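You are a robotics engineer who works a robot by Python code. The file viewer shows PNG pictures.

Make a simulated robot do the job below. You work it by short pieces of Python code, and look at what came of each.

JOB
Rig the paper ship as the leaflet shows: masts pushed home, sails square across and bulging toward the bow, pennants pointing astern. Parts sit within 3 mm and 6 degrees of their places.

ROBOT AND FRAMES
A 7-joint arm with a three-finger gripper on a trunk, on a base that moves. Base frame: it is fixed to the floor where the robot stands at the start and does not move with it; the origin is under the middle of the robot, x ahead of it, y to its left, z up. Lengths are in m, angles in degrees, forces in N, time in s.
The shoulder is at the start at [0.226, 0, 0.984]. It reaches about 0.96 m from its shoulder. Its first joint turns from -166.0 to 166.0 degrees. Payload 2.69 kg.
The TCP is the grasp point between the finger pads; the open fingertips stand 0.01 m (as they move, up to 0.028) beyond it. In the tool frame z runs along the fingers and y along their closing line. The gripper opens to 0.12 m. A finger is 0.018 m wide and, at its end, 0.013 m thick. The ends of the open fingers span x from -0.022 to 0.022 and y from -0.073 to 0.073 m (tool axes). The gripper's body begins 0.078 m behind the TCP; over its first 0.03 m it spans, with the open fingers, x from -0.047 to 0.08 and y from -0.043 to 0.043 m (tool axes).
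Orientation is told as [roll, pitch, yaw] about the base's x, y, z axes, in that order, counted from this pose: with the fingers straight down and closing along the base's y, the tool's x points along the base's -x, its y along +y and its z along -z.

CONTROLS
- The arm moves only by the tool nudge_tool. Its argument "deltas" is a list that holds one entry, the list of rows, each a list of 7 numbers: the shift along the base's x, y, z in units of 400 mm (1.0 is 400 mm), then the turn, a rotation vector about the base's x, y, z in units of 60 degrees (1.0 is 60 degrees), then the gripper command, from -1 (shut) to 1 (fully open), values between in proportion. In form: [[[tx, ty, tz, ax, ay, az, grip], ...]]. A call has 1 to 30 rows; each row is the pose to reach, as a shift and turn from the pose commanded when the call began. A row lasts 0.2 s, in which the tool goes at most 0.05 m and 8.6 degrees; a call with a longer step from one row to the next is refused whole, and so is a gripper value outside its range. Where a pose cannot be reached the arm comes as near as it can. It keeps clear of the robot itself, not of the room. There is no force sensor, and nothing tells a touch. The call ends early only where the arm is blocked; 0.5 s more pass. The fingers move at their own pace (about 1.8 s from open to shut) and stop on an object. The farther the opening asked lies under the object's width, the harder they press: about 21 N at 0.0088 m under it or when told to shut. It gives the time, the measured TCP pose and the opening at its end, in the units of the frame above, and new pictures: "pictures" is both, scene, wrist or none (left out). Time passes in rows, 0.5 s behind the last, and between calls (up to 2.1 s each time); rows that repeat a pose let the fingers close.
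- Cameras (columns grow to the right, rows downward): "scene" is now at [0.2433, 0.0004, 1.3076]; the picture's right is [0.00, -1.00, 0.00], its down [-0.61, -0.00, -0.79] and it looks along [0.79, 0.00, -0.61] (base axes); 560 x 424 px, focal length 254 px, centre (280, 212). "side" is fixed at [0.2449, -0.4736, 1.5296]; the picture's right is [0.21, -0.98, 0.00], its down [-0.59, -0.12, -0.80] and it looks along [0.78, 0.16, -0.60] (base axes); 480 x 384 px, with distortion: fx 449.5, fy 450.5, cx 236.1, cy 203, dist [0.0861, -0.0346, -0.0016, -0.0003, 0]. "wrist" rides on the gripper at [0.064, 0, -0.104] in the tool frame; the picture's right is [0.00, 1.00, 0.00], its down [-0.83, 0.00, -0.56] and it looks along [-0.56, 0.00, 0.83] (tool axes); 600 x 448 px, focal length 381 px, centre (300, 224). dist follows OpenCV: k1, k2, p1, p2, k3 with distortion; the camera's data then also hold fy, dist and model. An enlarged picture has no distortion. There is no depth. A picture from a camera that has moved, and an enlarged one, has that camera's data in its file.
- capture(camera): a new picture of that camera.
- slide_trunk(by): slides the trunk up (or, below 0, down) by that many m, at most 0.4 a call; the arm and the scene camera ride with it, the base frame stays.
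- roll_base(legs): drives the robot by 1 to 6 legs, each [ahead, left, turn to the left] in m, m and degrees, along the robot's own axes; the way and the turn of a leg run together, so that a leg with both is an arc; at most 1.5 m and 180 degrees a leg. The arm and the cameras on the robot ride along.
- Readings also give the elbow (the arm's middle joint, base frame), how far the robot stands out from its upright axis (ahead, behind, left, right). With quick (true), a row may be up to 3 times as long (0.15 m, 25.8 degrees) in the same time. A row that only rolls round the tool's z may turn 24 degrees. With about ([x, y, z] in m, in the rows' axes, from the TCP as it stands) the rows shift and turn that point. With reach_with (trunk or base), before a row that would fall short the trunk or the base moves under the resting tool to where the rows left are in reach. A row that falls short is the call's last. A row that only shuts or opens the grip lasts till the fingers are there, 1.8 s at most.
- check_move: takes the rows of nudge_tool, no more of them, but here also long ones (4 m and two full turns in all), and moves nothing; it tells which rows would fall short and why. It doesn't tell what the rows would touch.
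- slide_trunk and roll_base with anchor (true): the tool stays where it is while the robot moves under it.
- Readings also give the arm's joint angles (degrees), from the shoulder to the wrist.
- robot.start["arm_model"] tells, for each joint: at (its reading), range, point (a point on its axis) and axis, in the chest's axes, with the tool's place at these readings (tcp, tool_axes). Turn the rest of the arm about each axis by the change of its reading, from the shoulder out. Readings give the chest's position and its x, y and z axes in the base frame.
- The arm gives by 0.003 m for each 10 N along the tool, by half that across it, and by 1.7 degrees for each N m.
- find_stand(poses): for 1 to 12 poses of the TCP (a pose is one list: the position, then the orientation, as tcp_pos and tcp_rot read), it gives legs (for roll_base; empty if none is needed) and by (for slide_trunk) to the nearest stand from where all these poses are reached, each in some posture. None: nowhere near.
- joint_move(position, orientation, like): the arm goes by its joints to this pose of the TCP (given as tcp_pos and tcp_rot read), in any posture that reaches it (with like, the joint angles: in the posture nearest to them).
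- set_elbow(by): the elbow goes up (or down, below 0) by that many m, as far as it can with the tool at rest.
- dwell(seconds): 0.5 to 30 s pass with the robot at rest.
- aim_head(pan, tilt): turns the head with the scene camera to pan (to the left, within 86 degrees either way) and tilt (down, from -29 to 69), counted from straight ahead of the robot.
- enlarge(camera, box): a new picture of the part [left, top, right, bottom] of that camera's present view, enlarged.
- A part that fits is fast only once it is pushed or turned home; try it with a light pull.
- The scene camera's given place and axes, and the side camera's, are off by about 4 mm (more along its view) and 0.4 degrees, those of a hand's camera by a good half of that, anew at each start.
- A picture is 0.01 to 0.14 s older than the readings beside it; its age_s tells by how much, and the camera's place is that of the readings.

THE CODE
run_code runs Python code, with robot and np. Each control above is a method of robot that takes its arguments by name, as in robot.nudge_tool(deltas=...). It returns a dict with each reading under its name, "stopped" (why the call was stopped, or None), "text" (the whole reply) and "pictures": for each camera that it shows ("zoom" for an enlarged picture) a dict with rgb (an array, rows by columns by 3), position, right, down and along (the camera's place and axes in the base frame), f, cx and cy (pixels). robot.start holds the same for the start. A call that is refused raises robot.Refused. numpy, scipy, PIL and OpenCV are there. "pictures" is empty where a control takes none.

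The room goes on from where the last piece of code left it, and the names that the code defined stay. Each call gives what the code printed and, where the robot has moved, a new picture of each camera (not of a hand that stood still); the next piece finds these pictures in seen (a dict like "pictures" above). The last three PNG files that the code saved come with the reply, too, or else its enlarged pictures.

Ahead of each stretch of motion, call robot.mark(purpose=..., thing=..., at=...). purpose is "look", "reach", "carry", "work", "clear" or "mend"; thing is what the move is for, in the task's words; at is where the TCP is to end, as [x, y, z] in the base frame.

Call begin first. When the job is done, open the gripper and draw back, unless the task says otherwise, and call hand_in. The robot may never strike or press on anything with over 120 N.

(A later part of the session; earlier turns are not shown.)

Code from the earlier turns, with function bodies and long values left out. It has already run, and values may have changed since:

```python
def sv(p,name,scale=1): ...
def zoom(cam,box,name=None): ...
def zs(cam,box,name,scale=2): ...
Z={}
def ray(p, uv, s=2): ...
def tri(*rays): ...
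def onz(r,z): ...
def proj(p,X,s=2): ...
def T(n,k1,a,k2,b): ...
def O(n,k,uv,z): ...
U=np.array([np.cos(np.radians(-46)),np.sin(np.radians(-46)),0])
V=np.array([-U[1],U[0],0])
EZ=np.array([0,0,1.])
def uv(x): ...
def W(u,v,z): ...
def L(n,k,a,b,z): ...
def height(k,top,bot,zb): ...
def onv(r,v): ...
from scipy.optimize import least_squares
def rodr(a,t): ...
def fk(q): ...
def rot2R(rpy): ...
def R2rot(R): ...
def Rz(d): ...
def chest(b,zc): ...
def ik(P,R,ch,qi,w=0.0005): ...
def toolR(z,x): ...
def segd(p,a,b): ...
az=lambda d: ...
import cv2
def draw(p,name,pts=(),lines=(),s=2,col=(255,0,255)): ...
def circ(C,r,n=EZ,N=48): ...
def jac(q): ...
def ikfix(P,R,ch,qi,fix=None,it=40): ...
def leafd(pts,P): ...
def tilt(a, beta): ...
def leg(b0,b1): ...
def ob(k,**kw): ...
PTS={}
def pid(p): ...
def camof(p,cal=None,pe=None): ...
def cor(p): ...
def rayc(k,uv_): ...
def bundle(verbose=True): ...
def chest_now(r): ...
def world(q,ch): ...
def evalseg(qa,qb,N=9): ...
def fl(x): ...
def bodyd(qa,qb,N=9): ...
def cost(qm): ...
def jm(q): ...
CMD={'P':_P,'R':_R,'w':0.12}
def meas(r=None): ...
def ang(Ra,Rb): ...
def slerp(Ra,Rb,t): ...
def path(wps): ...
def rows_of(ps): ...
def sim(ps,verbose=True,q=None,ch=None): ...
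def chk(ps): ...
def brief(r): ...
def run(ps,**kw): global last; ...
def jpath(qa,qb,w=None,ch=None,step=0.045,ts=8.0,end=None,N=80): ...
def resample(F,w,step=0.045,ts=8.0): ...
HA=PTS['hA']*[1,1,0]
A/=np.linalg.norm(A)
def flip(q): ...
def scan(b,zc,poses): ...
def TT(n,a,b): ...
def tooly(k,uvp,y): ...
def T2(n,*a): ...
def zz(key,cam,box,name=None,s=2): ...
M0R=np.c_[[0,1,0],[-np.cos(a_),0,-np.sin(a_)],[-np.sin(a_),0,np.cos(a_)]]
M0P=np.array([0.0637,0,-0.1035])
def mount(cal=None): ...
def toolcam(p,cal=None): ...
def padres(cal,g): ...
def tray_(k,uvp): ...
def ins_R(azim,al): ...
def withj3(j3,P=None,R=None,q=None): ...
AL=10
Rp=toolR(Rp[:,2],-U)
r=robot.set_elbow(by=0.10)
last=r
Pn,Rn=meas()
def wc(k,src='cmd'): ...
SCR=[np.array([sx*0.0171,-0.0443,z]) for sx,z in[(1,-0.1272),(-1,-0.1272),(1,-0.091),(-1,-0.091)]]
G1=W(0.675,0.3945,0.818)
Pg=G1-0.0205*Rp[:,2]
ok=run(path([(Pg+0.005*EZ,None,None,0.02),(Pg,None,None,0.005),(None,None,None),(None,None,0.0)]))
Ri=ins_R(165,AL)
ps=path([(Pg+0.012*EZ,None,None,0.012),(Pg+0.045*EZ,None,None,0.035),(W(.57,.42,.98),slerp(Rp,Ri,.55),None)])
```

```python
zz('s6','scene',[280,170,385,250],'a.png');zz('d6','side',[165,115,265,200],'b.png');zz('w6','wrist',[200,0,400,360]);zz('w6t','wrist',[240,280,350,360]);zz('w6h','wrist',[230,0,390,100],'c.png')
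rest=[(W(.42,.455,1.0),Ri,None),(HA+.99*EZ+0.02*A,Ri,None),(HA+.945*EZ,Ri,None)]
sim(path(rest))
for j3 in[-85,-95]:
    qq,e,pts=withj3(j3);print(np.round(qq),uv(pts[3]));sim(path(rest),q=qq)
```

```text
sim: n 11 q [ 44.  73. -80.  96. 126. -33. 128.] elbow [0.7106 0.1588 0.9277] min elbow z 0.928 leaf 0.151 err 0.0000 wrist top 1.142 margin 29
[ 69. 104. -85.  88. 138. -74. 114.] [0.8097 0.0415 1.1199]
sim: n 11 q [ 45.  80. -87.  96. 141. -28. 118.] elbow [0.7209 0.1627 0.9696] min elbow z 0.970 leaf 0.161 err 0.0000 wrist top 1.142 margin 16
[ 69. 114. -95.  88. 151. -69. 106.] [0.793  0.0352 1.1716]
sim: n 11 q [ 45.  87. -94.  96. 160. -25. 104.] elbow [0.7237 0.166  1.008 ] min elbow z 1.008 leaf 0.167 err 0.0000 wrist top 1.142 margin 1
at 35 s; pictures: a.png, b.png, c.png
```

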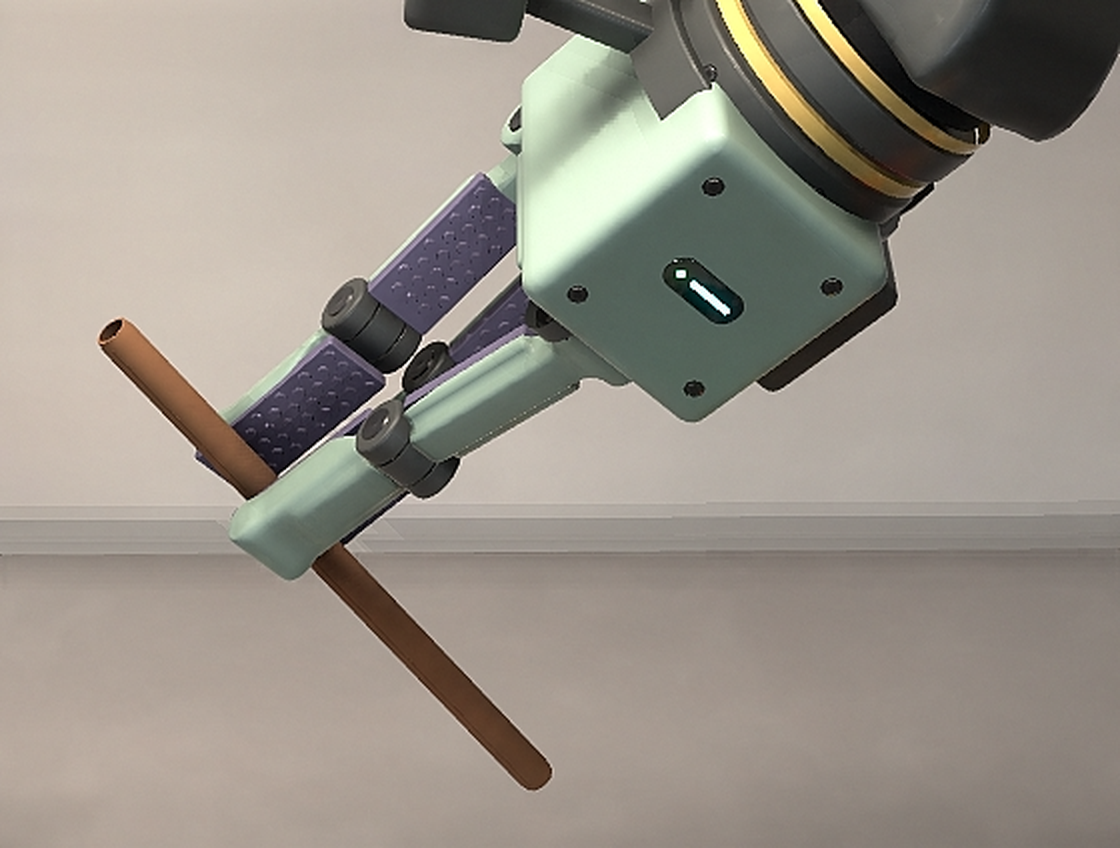

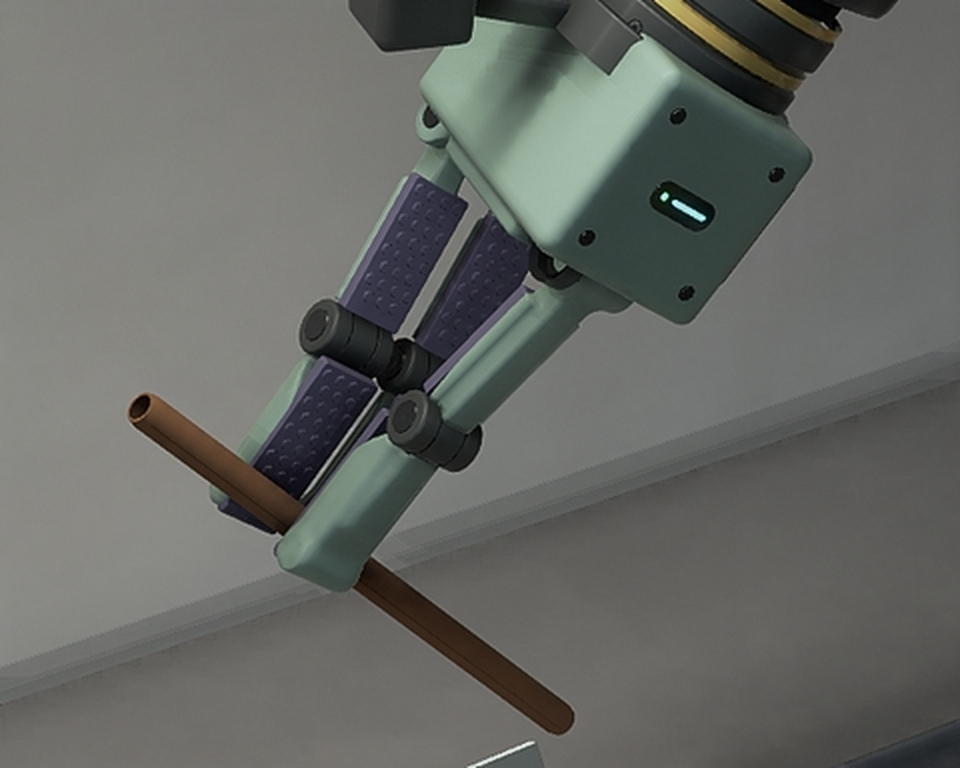

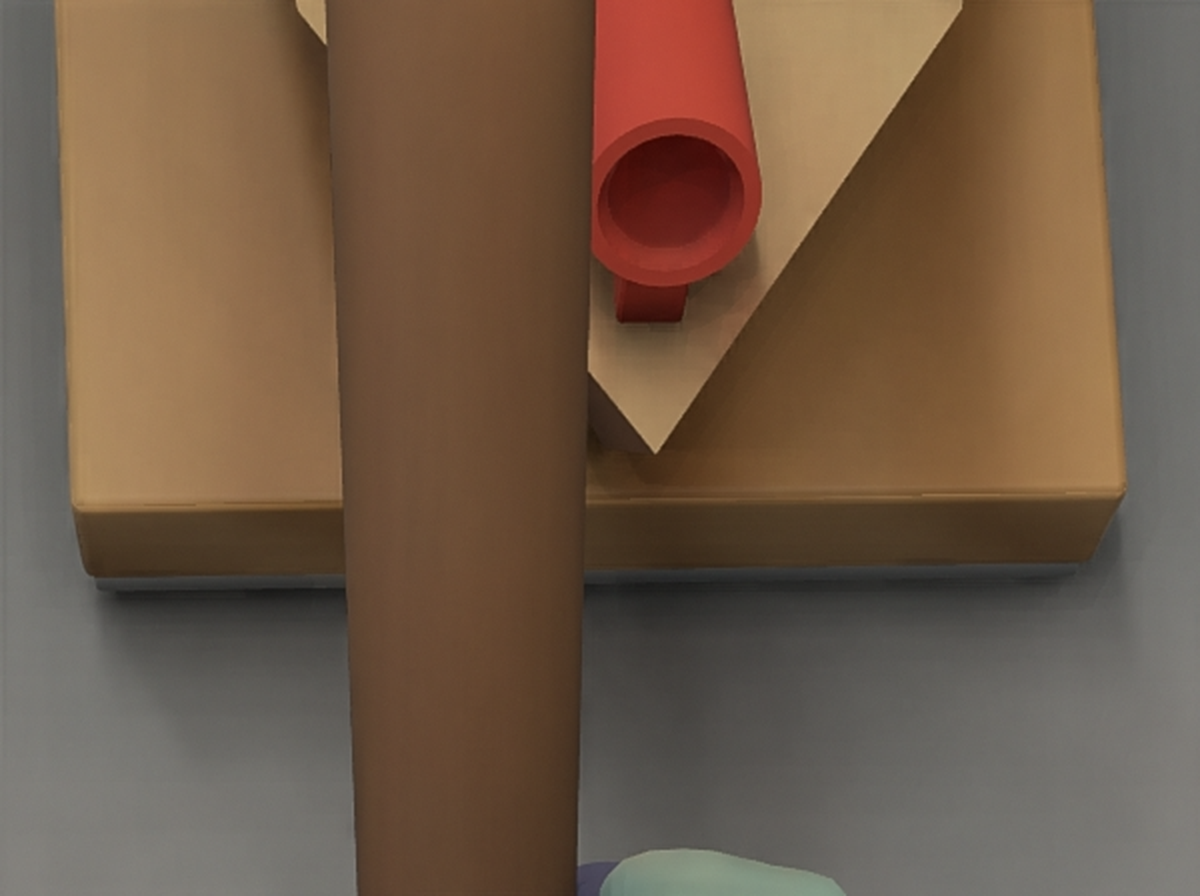

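```python
def tool(X,cmd=None):
    P,R=cmd or (CMD['P'],CMD['R']);return R.T@(X-P)
def TS(n,a,b,ka='s6',kb='d6'):
    x,r=tri(rayc(ka,a),rayc(kb,b));print(n,np.round(tool(x)*1000,1),np.round(r*1000,1));return x
sc=[TS('scr',a,b) for a,b in[((713,186),(678,116)),((832,287),(776,174)),((577,294),(587,237)),((694,388),(686,292))]]
top=TS('top',(112,332),(141,408));bot=TS('bot',(535,774),(558,718))
print('len',np.linalg.norm(top-bot),'tilt',np.degrees(np.arctan2(tool(bot)[2]-tool(top)[2],tool(top)[0]-tool(bot)[0])))
d=np.mean(sc,0)-(CMD['P']+CMD['R']@np.mean(SCR,0));print('bundle-cmd',np.round(np.array([d@U,d@V,d[2]])*1000,1))
print('bow px',proj(wc('w6h'),PTS['bow']),proj(wc('w6h','rd'),PTS['bow']),Z['w6h']['f']*2/np.linalg.norm(PTS['bow']-wc('w6h')['position'])/1000,'px/mm')
sv(Z['w6t'],'a.png',1)
```

```text
scr [  15.1  -41.5 -128.1] [0.1 0.1]
scr [ -19.5  -40.6 -128.1] [0.3 0.3]
scr [ 15.3 -41.9 -92.3] [0.2 0.2]
scr [-19.1 -41.3 -92.3] [0.2 0.2]
top [59.6  0.9  9.5] [0.1 0.1]
bot [-108.4    1.    38.7] [0.4 0.4]
len 0.17054989861702188 tilt 9.87570823610802
bundle-cmd [ 2.7  2.6 -0.3]
bow px [654.888  480.7776] [642.05  465.597] 10.357985613877998 px/mm
at 35 s; pictures: a.png
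```

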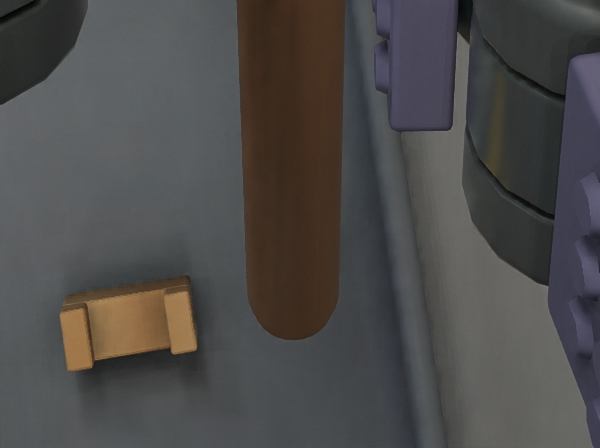

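```python
def cmdpose(k):
    p=Z[k];P,R=p['cmd'];Rc=R@M0R
    p.update(position=P+R@M0P,right=Rc[:,0],down=Rc[:,1],along=Rc[:,2])
for k,p in Z.items():
    if p['cam']=='wrist' and 'cmd' in p:cmdpose(k)
_zz=zz
def zz(key,cam,box,name=None,s=2):
    p=_zz(key,cam,box,name,s)
    if cam=='wrist':cmdpose(key)
    return p
tipA=np.array([-0.1064,0,0.0395])
def at(X,R,t): return np.array(X)-R@t
hole=PTS['hA']-0.0025*U-0.001*V
robot.mark(purpose='carry',thing='aft mast',at=fl(at(hole-0.025*EZ,Ri,tipA)))
r=robot.set_elbow(by=0.045);last=r;brief(r)
ps=path([(at(W(.44,.44,.925),Ri,tipA),Ri,None),(at(hole+0.03*A+0.035*EZ,Ri,tipA),None,None),(at(hole+0.012*EZ,Ri,tipA),None,None,0.02)]);sim(ps)
print([round(float((P+R@tipA)[2]),3) for P,R,w in ps])
run(ps)
zz('w7','wrist',[230,290,370,400],'a.png');zz('s7','scene',[165,185,258,255],'b.png');zz('d7','side',[25,195,105,260],'c.png')
```

```text
t 36.0 tcp [0.5693 0.4198 0.9808] dev mm(u,v,z) [-0.7 -0.2  0.8] rot dev 0.27 w 0.0094 q [69.2, 102.6, -83.3, 88.7, 135.8, -75.1, 115.9] elbow [0.8137 0.0435 1.1121] chest z 1.0286 stopped None
sim: n 11 q [ 47.  83. -84.  98. 141. -30. 122.] elbow [0.7338 0.1552 0.9887] min elbow z 0.987 leaf 0.171 err 0.0000 wrist top 1.150 margin 16
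[0.886, 0.893, 0.901, 0.912, 0.925, 0.918, 0.91, 0.903, 0.895, 0.884, 0.872]
t 38.6 tcp [0.2589 0.4727 0.9831] dev mm(u,v,z) [ 0.6  0.  -0.8] rot dev 0.10 w 0.0094 q [46.6, 78.3, -80.4, 97.8, 130.9, -32.8, 128.9] elbow [0.7295 0.157  0.962 ] chest z 1.0292 stopped None
at 39 s; pictures: scene, wrist, side, a.png, b.png, c.png
```

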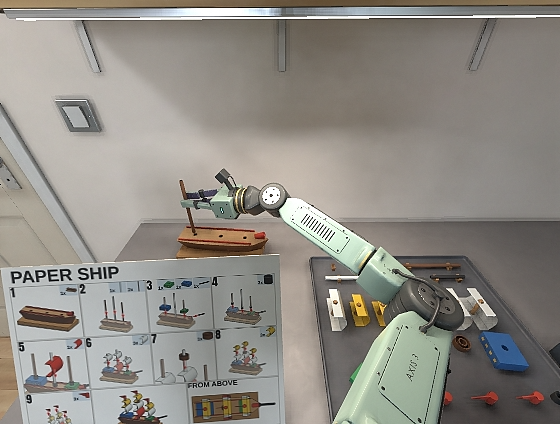

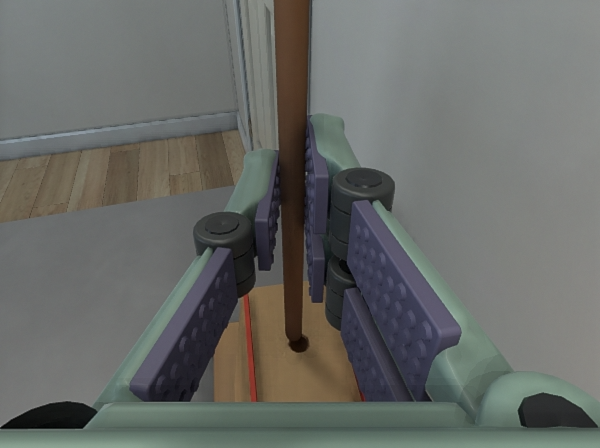

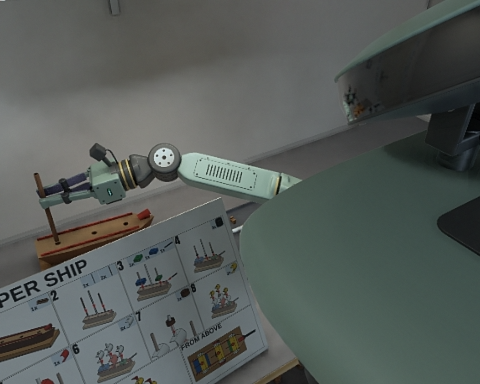

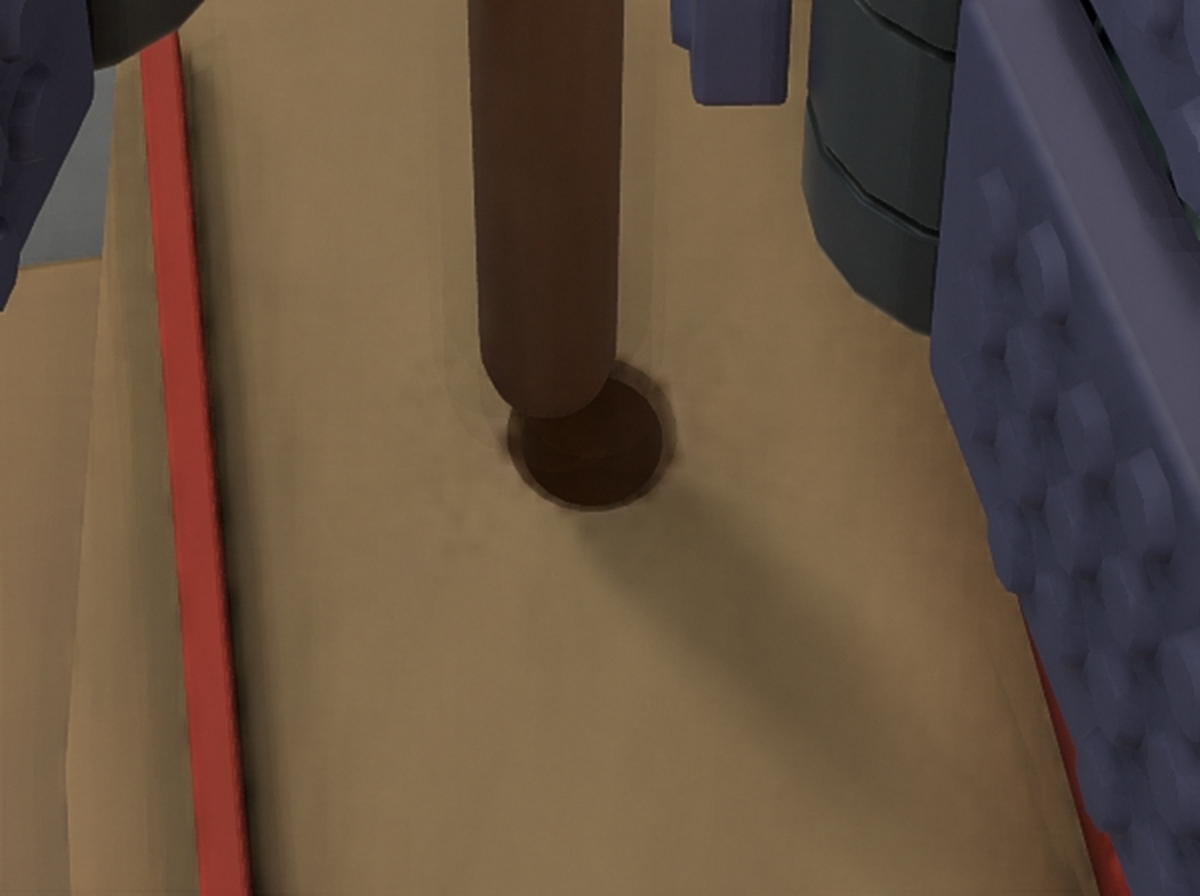

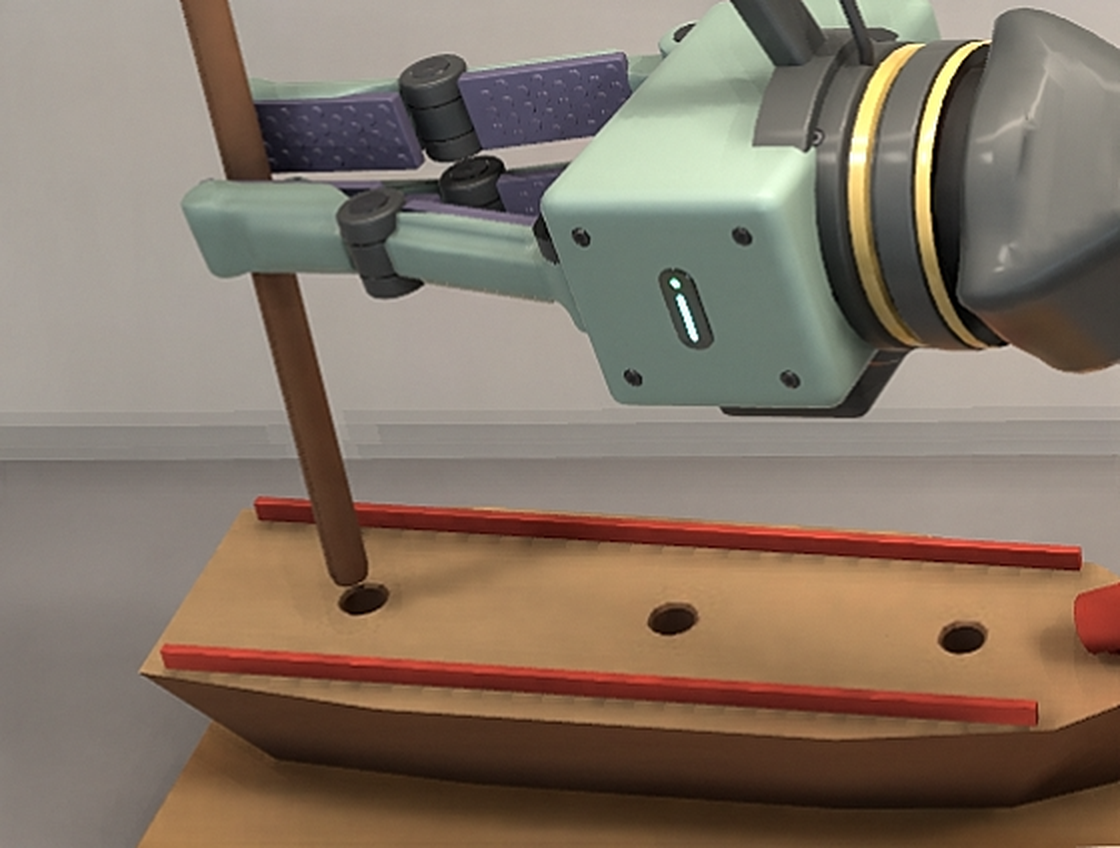

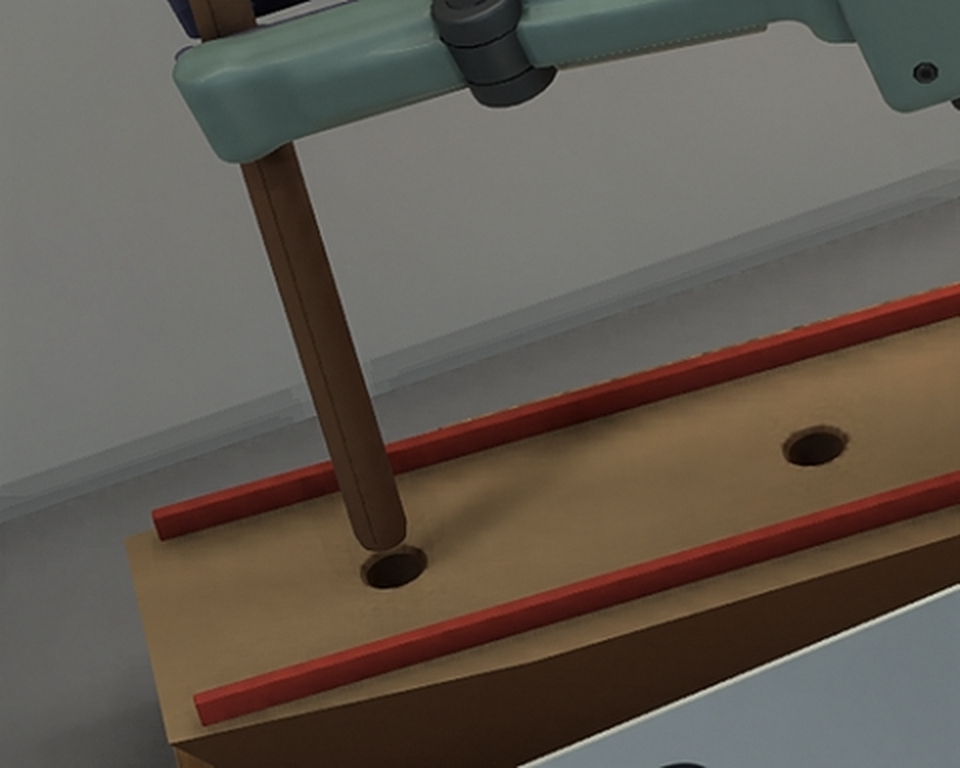

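```python
def cam_(k): return wc(k) if Z[k]['cam']=='wrist' else cor(Z[k])
def rel(X0,*views):
    # views: (key, pixel of the reference, pixel of the thing, sigma px)
    def f(d): return np.concatenate([((proj(cam_(k),X0+d)-proj(cam_(k),X0))-(np.array(b,float)-a))/s for k,a,b,s in views])
    s=least_squares(f,np.zeros(3),x_scale=0.001);cov=np.linalg.inv(s.jac.T@s.jac);d=s.x
    print('rel mm (u,v,z)',np.round(np.array([d@U,d@V,d[2]])*1000,2),'res',np.round(s.fun,1),'sd',np.round(np.sqrt([U@cov@U,V@cov@V,cov[2,2]])*1000,2));return d
d=rel(hole,('w7',(592.5,434),(548.5,367),3),('s7',(364,599),(350,574),1.5),('d7',(394,567),(382,536),1.5))
print('hole in cmd frame by wrist',uv(onz(ray(wc('w7'),(592.5,434)),hole[2])),'tip',uv(CMD['P']+CMD['R']@tipA))
print('hole dia',np.linalg.norm(onz(ray(wc('w7'),(507,438)),hole[2])-onz(ray(wc('w7'),(678,438)),hole[2])),np.linalg.norm(onz(ray(wc('w7'),(523,442)),hole[2]-.001)-onz(ray(wc('w7'),(663,442)),hole[2]-.001)))
# lean of the mast
def lean(k,a,b):
    c=cam_(k);n=np.cross(ray(c,a)[1],ray(c,b)[1]);return n/np.linalg.norm(n)
ns=[lean('s7',(206,2),(347,566)),lean('d7',(268,155),(379,525)),lean('w7',(546.5,5),(548.5,350))]
m=np.linalg.svd(np.array(ns))[2][-1];m*=np.sign(m[2]);print('lean deg u,v',np.degrees(m@U),np.degrees(m@V),np.degrees(np.array(ns)@m))
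```

```text
rel mm (u,v,z) [-0.46 -2.94 10.12] res [ 0.1 -0.9  0.3  0.8  0.7 -0.1] sd [0.18 0.22 0.3 ]
hole in cmd frame by wrist [0.2384 0.48   0.8603] tip [0.2386 0.478  0.8723]
hole dia 0.01228578108319853 0.010097432595531955
lean deg u,v 0.3103163043091492 0.3449859597286935 [-0.035   0.0281  0.017 ]
at 39 s; pictures: none, as the robot has not moved
```

```python
P0=CMD['P']-d   # foot level with the deck, over the hole
robot.mark(purpose='work',thing='aft mast',at=fl(P0-0.026*EZ))
run(path([(P0+0.004*EZ,None,None,0.005),(P0+0.002*EZ,None,None,0.002),(P0-0.008*EZ,None,None,0.0035)]))
zz('w8','wrist',[230,290,370,400],'a.png');zz('s8','scene',[160,175,253,245],'b.png')
```

```text
t 40.1 tcp [0.2586 0.4745 0.9652] dev mm(u,v,z) [-0.2 -1.1 -0.6] rot dev 0.21 w 0.0094 q [46.4, 76.2, -81.0, 97.0, 130.1, -33.2, 127.1] elbow [0.7265 0.1526 0.9513] chest z 1.0292 stopped None
at 40 s; pictures: scene, wrist, side, a.png, b.png
```

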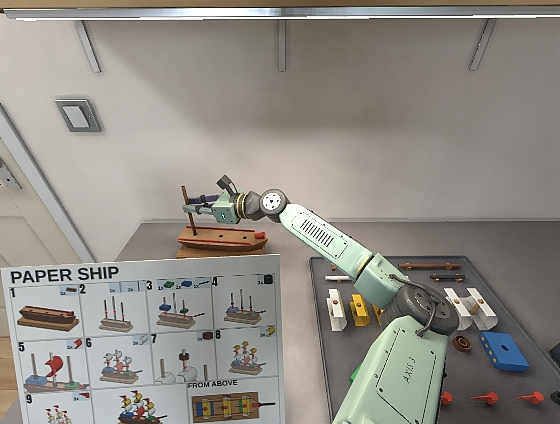

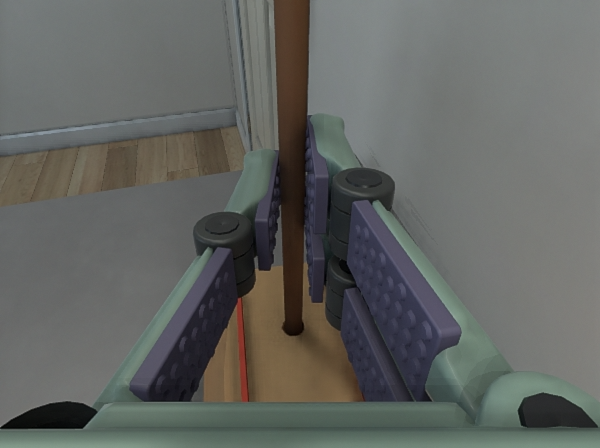

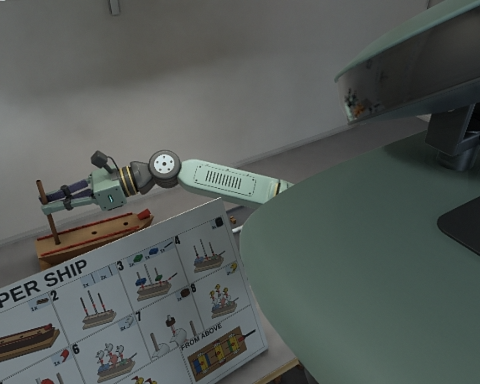

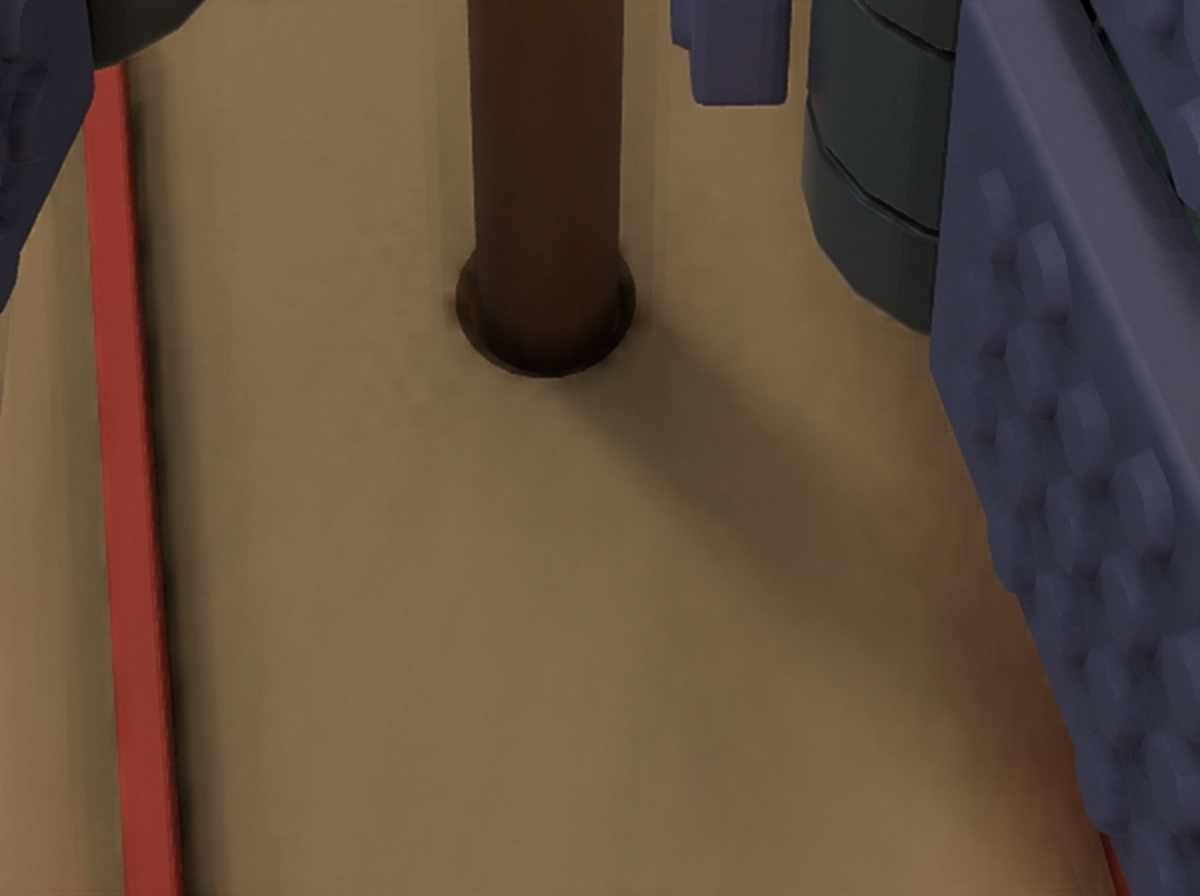

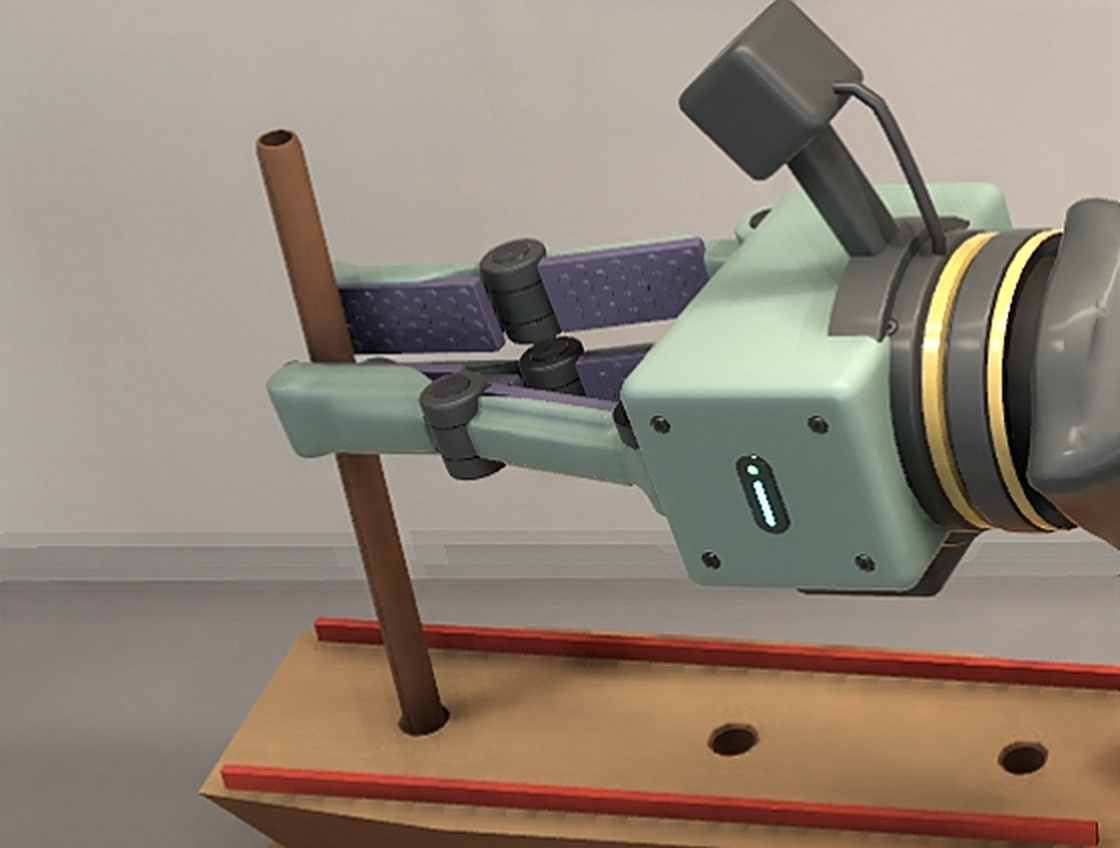

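```python
def gray(p): return cv2.GaussianBlur(p['rgb'].astype(np.float32),(0,0),0.8)
def track(ka,kb,px,h=14,sr=70):
    a,b=gray(Z[ka]),gray(Z[kb]);x,y=int(round(px[0]/2)),int(round(px[1]/2))
    t=a[max(0,y-h):y+h,max(0,x-h):x+h];ox,oy=x-max(0,x-h),y-max(0,y-h)
    x0,y0=max(0,x-sr),max(0,y-sr);s=b[y0:y+sr,x0:x+sr]
    m=cv2.matchTemplate(s,t,cv2.TM_CCOEFF_NORMED);j,i=np.unravel_index(m.argmax(),m.shape)
    def sub(v):return 0 if len(v)<3 or abs(v[0]-2*v[1]+v[2])<1e-9 else 0.5*(v[0]-v[2])/(v[0]-2*v[1]+v[2])
    dx=sub(m[j,max(0,i-1):i+2]);dy=sub(m[max(0,j-1):j+2,i])
    return 2*np.array([x0+i+dx+ox-x,y0+j+dy+oy-y]),m.max()
def dz(ka,kb,px,X,ref):
    s,q=track(ka,kb,px);s0,_=track(ka,kb,ref,sr=30);c=cor(Z[ka]);s=s-s0
    g=(proj(c,X+0.001*EZ)-proj(c,X));z=s@g/(g@g)
    for _ in range(2):
        g=(proj(c,X+z*0.001*EZ)-proj(c,X))/z if abs(z)>0.1 else g;z=s@g/(g@g)
    return round(float(z),2),round(float(np.cross(g/np.linalg.norm(g),s)/4.8),2),round(float(q),2)
def mastcheck(k):
    zz(k,'scene',[160,175,253,245])
    print('top',dz('s8',k,(277,140),hole+0.163*EZ,(1023,758)),'finger',dz('s8',k,(452,390),hole+0.11*EZ,(1023,758)),'hull px',track('s8',k,(1023,758),sr=30)[0],'cmd',round((CMD['P']-P0)[2]*1000+8,1))
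run(path([(P0-0.020*EZ,None,None,0.004),(P0-0.026*EZ,None,None,0.002)]));mastcheck('s9')
```

```text
t 41.5 tcp [0.2581 0.4752 0.9504] dev mm(u,v,z) [-0.7 -0.5  2.6] rot dev 0.42 w 0.0094 q [46.5, 74.3, -81.6, 96.9, 129.2, -33.1, 125.7] elbow [0.7264 0.1499 0.9346] chest z 1.03 stopped None
top (-15.89, -0.24, 0.99) finger (-16.2, -0.53, 0.95) hull px [-0.2993  0.4529] cmd -18.0
at 42 s; pictures: scene, wrist, side, 110_zoom.png
```

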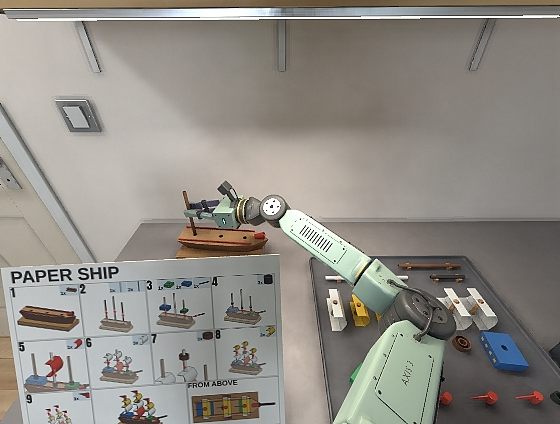

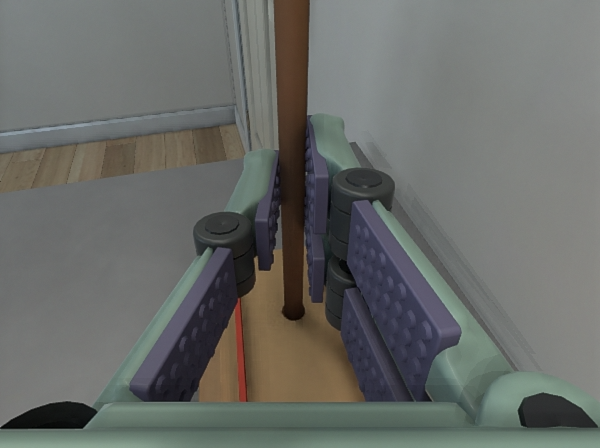

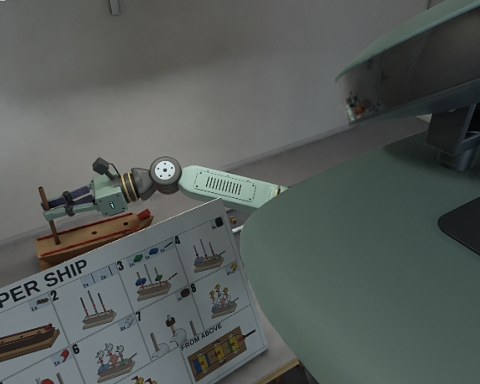

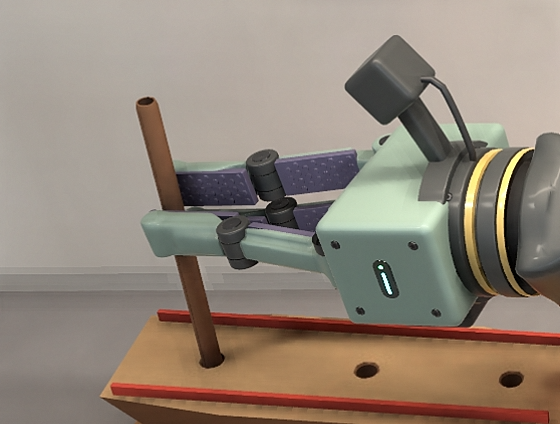

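```python
run(path([(P0-0.029*EZ,None,None,0.0015)]));mastcheck('s10')
```

```text
t 42.0 tcp [0.2585 0.4751 0.9504] dev mm(u,v,z) [-0.3 -0.5  5.6] rot dev 0.37 w 0.0094 q [46.7, 74.3, -82.3, 96.8, 130.3, -32.6, 124.5] elbow [0.725  0.1492 0.9404] chest z 1.0328 stopped None
top (-16.92, 0.65, 1.0) finger (-17.08, 0.15, 0.92) hull px [ 0.7649 11.1225] cmd -21.0
at 42 s; pictures: scene, wrist, side, 113_zoom.png
```

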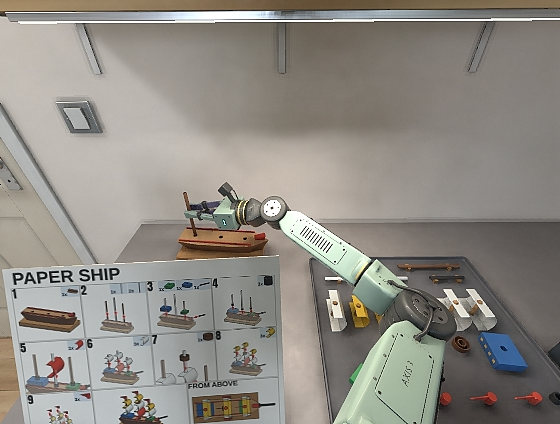

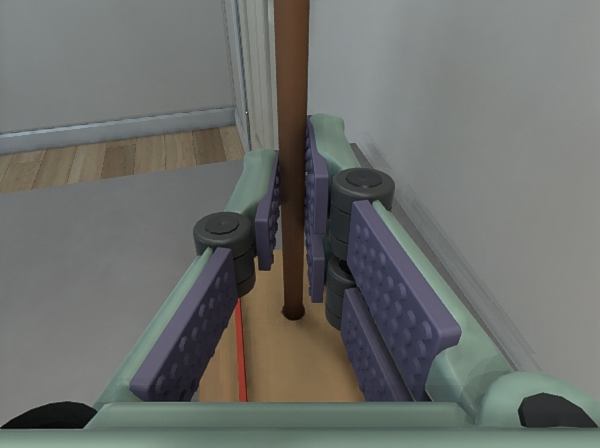

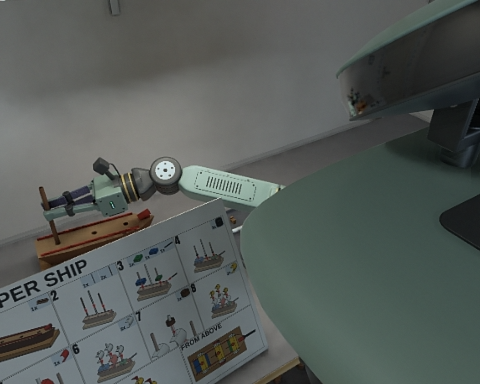

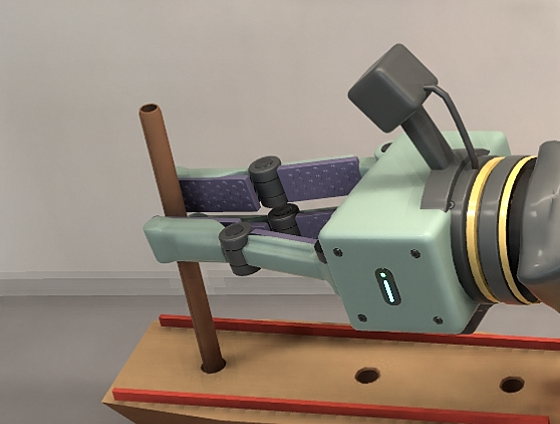

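```python
BX=[10,175,120,263]
zz('d10','side',BX,'a.png')
run(path([(P0-0.0222*EZ,None,None,0.003)]))
zz('d11','side',BX,'b.png')
def sidedz(ka,kb,X,h=12):
    c=cor(Z[ka]);px=proj(c,X);s,q=track(ka,kb,px,h=h,sr=h+40);g=proj(c,X+0.001*EZ)-px
    return round(float(s@g/(g@g)),2),round(float(np.cross(g/np.linalg.norm(g),s)/np.linalg.norm(g)),2),round(float(q),2)
print('top',sidedz('d10','d11',PTS['hA']+0.146*EZ),'hand',sidedz('d10','d11',CMD['P']+CMD['R']@np.array([0.01,-0.02,-0.025])),'hull',sidedz('d10','d11',PTS['stR']))
```

```text
t 43.0 tcp [0.2578 0.4754 0.9506] dev mm(u,v,z) [-1.  -0.2 -1. ] rot dev 0.24 w 0.0094 q [46.6, 74.8, -82.3, 96.9, 130.2, -32.7, 125.1] elbow [0.7251 0.1518 0.9421] chest z 1.0324 stopped None
top (0.3, -1.26, 0.99) hand (0.42, -1.05, 0.98) hull (-0.0, 0.02, 1.0)
at 43 s; pictures: scene, wrist, side, a.png, b.png
```

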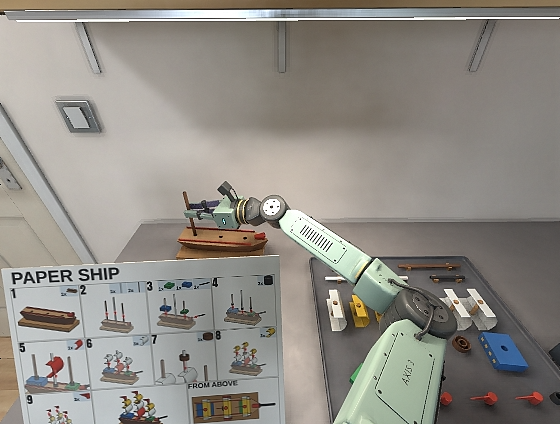

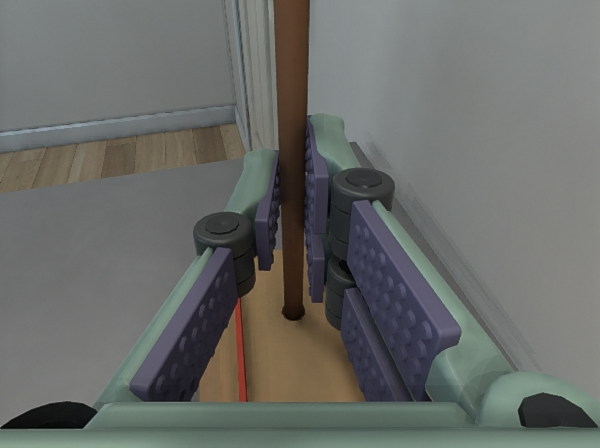

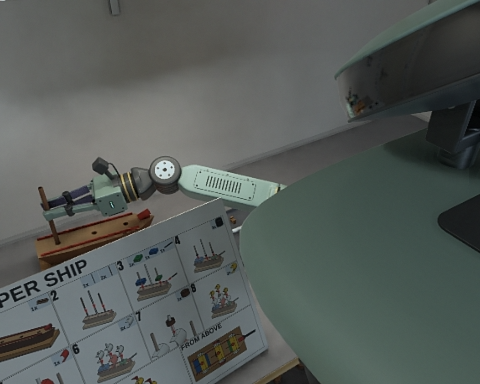

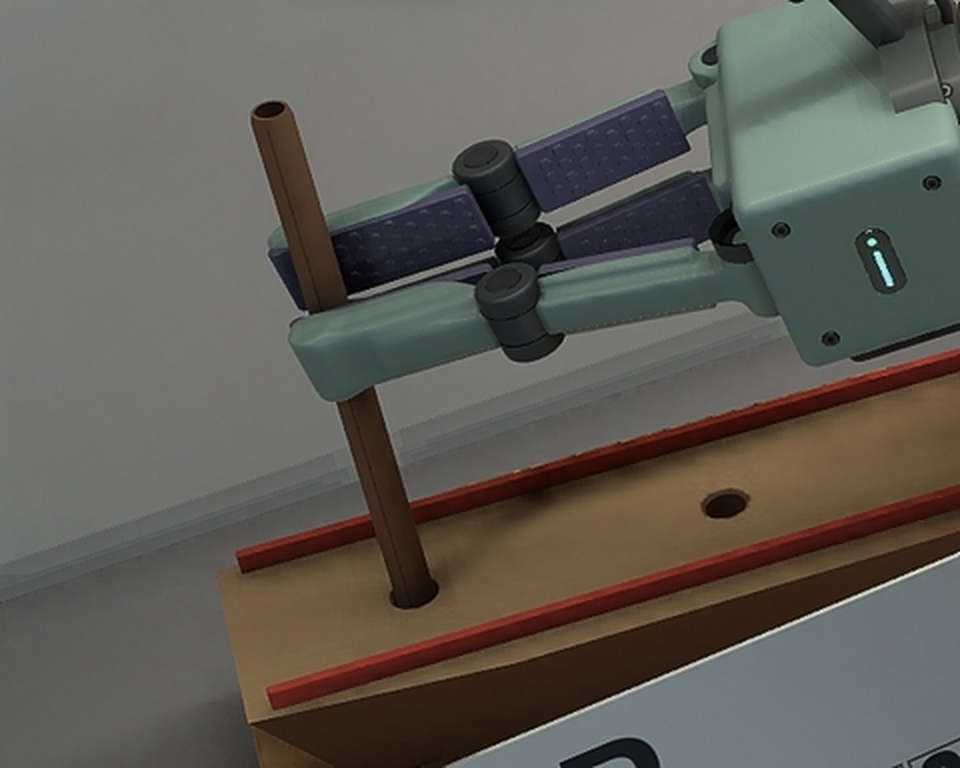

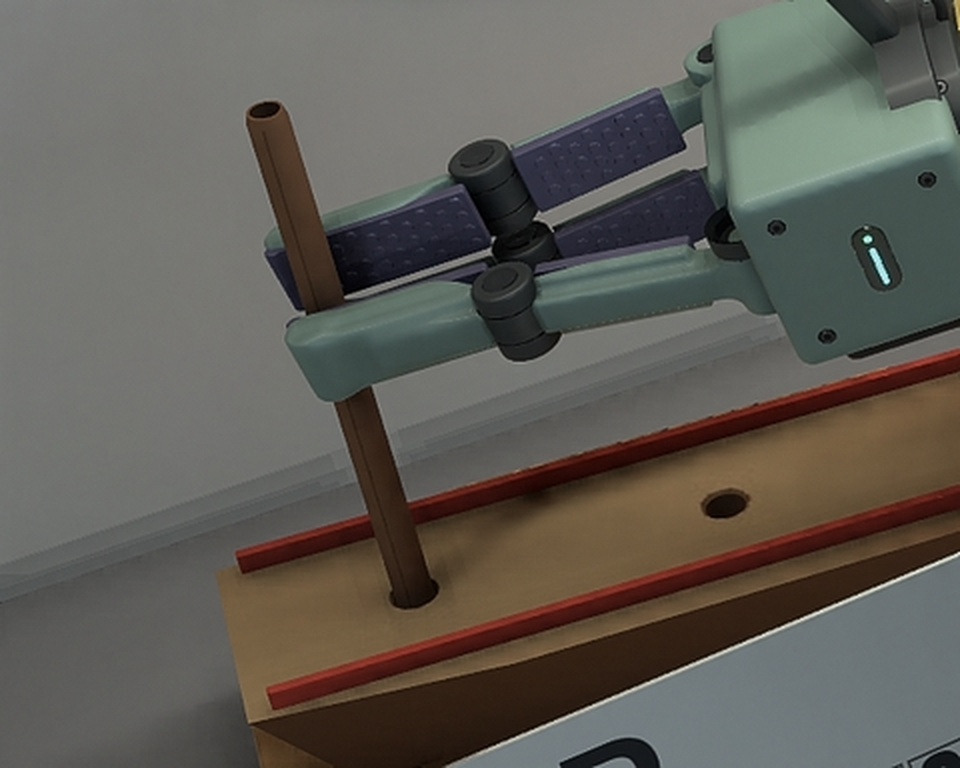

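```python
run(path([(P0-0.0209*EZ,None,None,0.003)]))
zz('d12','side',BX,'b.png',1)
for k in['d11','d12']:print('top',sidedz('d10',k,PTS['hA']+0.146*EZ),'hand',sidedz('d10',k,CMD['P']+CMD['R']@np.array([0.01,-0.02,-0.025])),'body',sidedz('d10',k,CMD['P']+CMD['R']@np.array([0.0,-0.044,-0.1])),'hull',sidedz('d10',k,PTS['stR']))
```

```text
t 43.4 tcp [0.2587 0.4749 0.9527] dev mm(u,v,z) [-0.1 -0.7 -0.2] rot dev 0.23 w 0.0094 q [46.5, 75.0, -82.1, 96.8, 130.3, -32.8, 125.3] elbow [0.7274 0.1499 0.9441] chest z 1.0326 stopped None
top (0.3, -1.26, 0.99) hand (0.42, -1.03, 0.98) body (22.46, 4.8, 0.66) hull (-0.0, 0.02, 1.0)
top (2.61, -1.42, 1.0) hand (2.69, -1.04, 0.99) body (23.6, -11.35, 0.66) hull (-0.0, 0.01, 1.0)
at 43 s; pictures: scene, wrist, side, b.png
```

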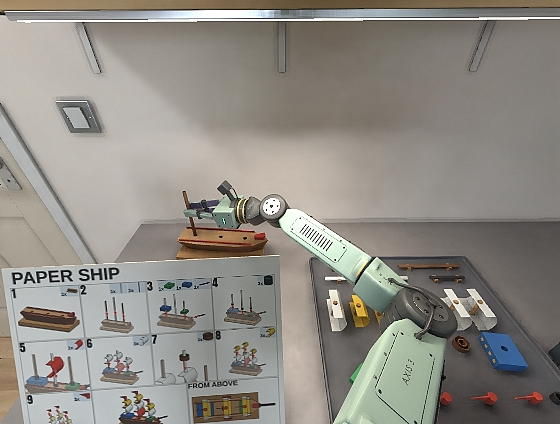

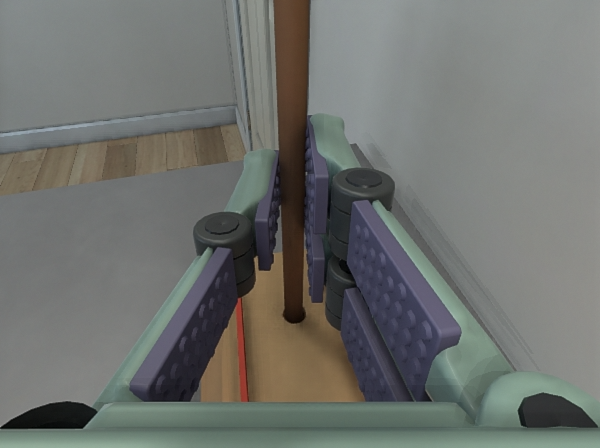

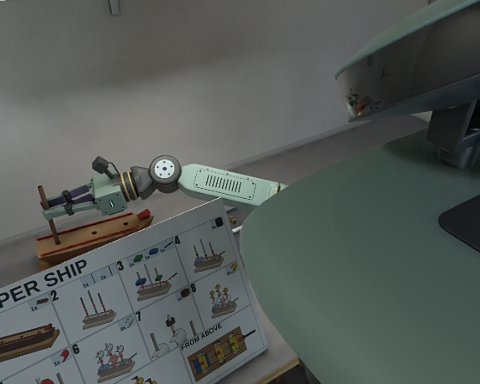

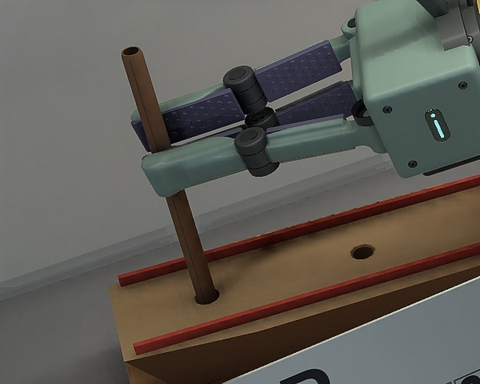

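```python
robot.mark(purpose='mend',thing='aft mast',at=fl(P0-0.0235*EZ))
run(path([(P0+0.003*EZ,None,None,0.008),(None,None,None),(P0-0.004*EZ,None,None,0.0035),(P0-0.019*EZ,None,None,0.005),(P0-0.0275*EZ,None,None,0.002)]))
zz('d13','side',BX)
robot.mark(purpose='work',thing='aft mast',at=fl(P0-0.0235*EZ))
run(path([(P0-0.0226*EZ,None,None,0.002)]))
zz('d14','side',BX,'b.png',1)
for k in['d13','d14']:print('top',sidedz('d10',k,PTS['hA']+0.146*EZ),'hand',sidedz('d10',k,CMD['P']+CMD['R']@np.array([0.01,-0.02,-0.025])),'hull',sidedz('d10',k,PTS['stR']))
```

```text
t 46.3 tcp [0.2605 0.476  0.9507] dev mm(u,v,z) [1.7 0.4 4.4] rot dev 0.39 w 0.0094 q [46.5, 74.0, -81.8, 96.8, 129.3, -33.0, 125.4] elbow [0.7229 0.1471 0.9379] chest z 1.0328 stopped None
t 47.0 tcp [0.2604 0.4762 0.9509] dev mm(u,v,z) [ 1.6  0.6 -0.3] rot dev 0.41 w 0.0094 q [46.6, 74.2, -81.8, 96.9, 129.3, -33.1, 125.6] elbow [0.7239 0.1486 0.9419] chest z 1.0325 stopped None
top (0.15, -0.54, 1.0) hand (0.28, -0.58, 0.99) hull (-0.01, 0.01, 1.0)
top (0.27, -0.81, 0.99) hand (0.52, -0.45, 0.97) hull (-0.01, 0.02, 1.0)
at 47 s; pictures: scene, wrist, side, b.png
```

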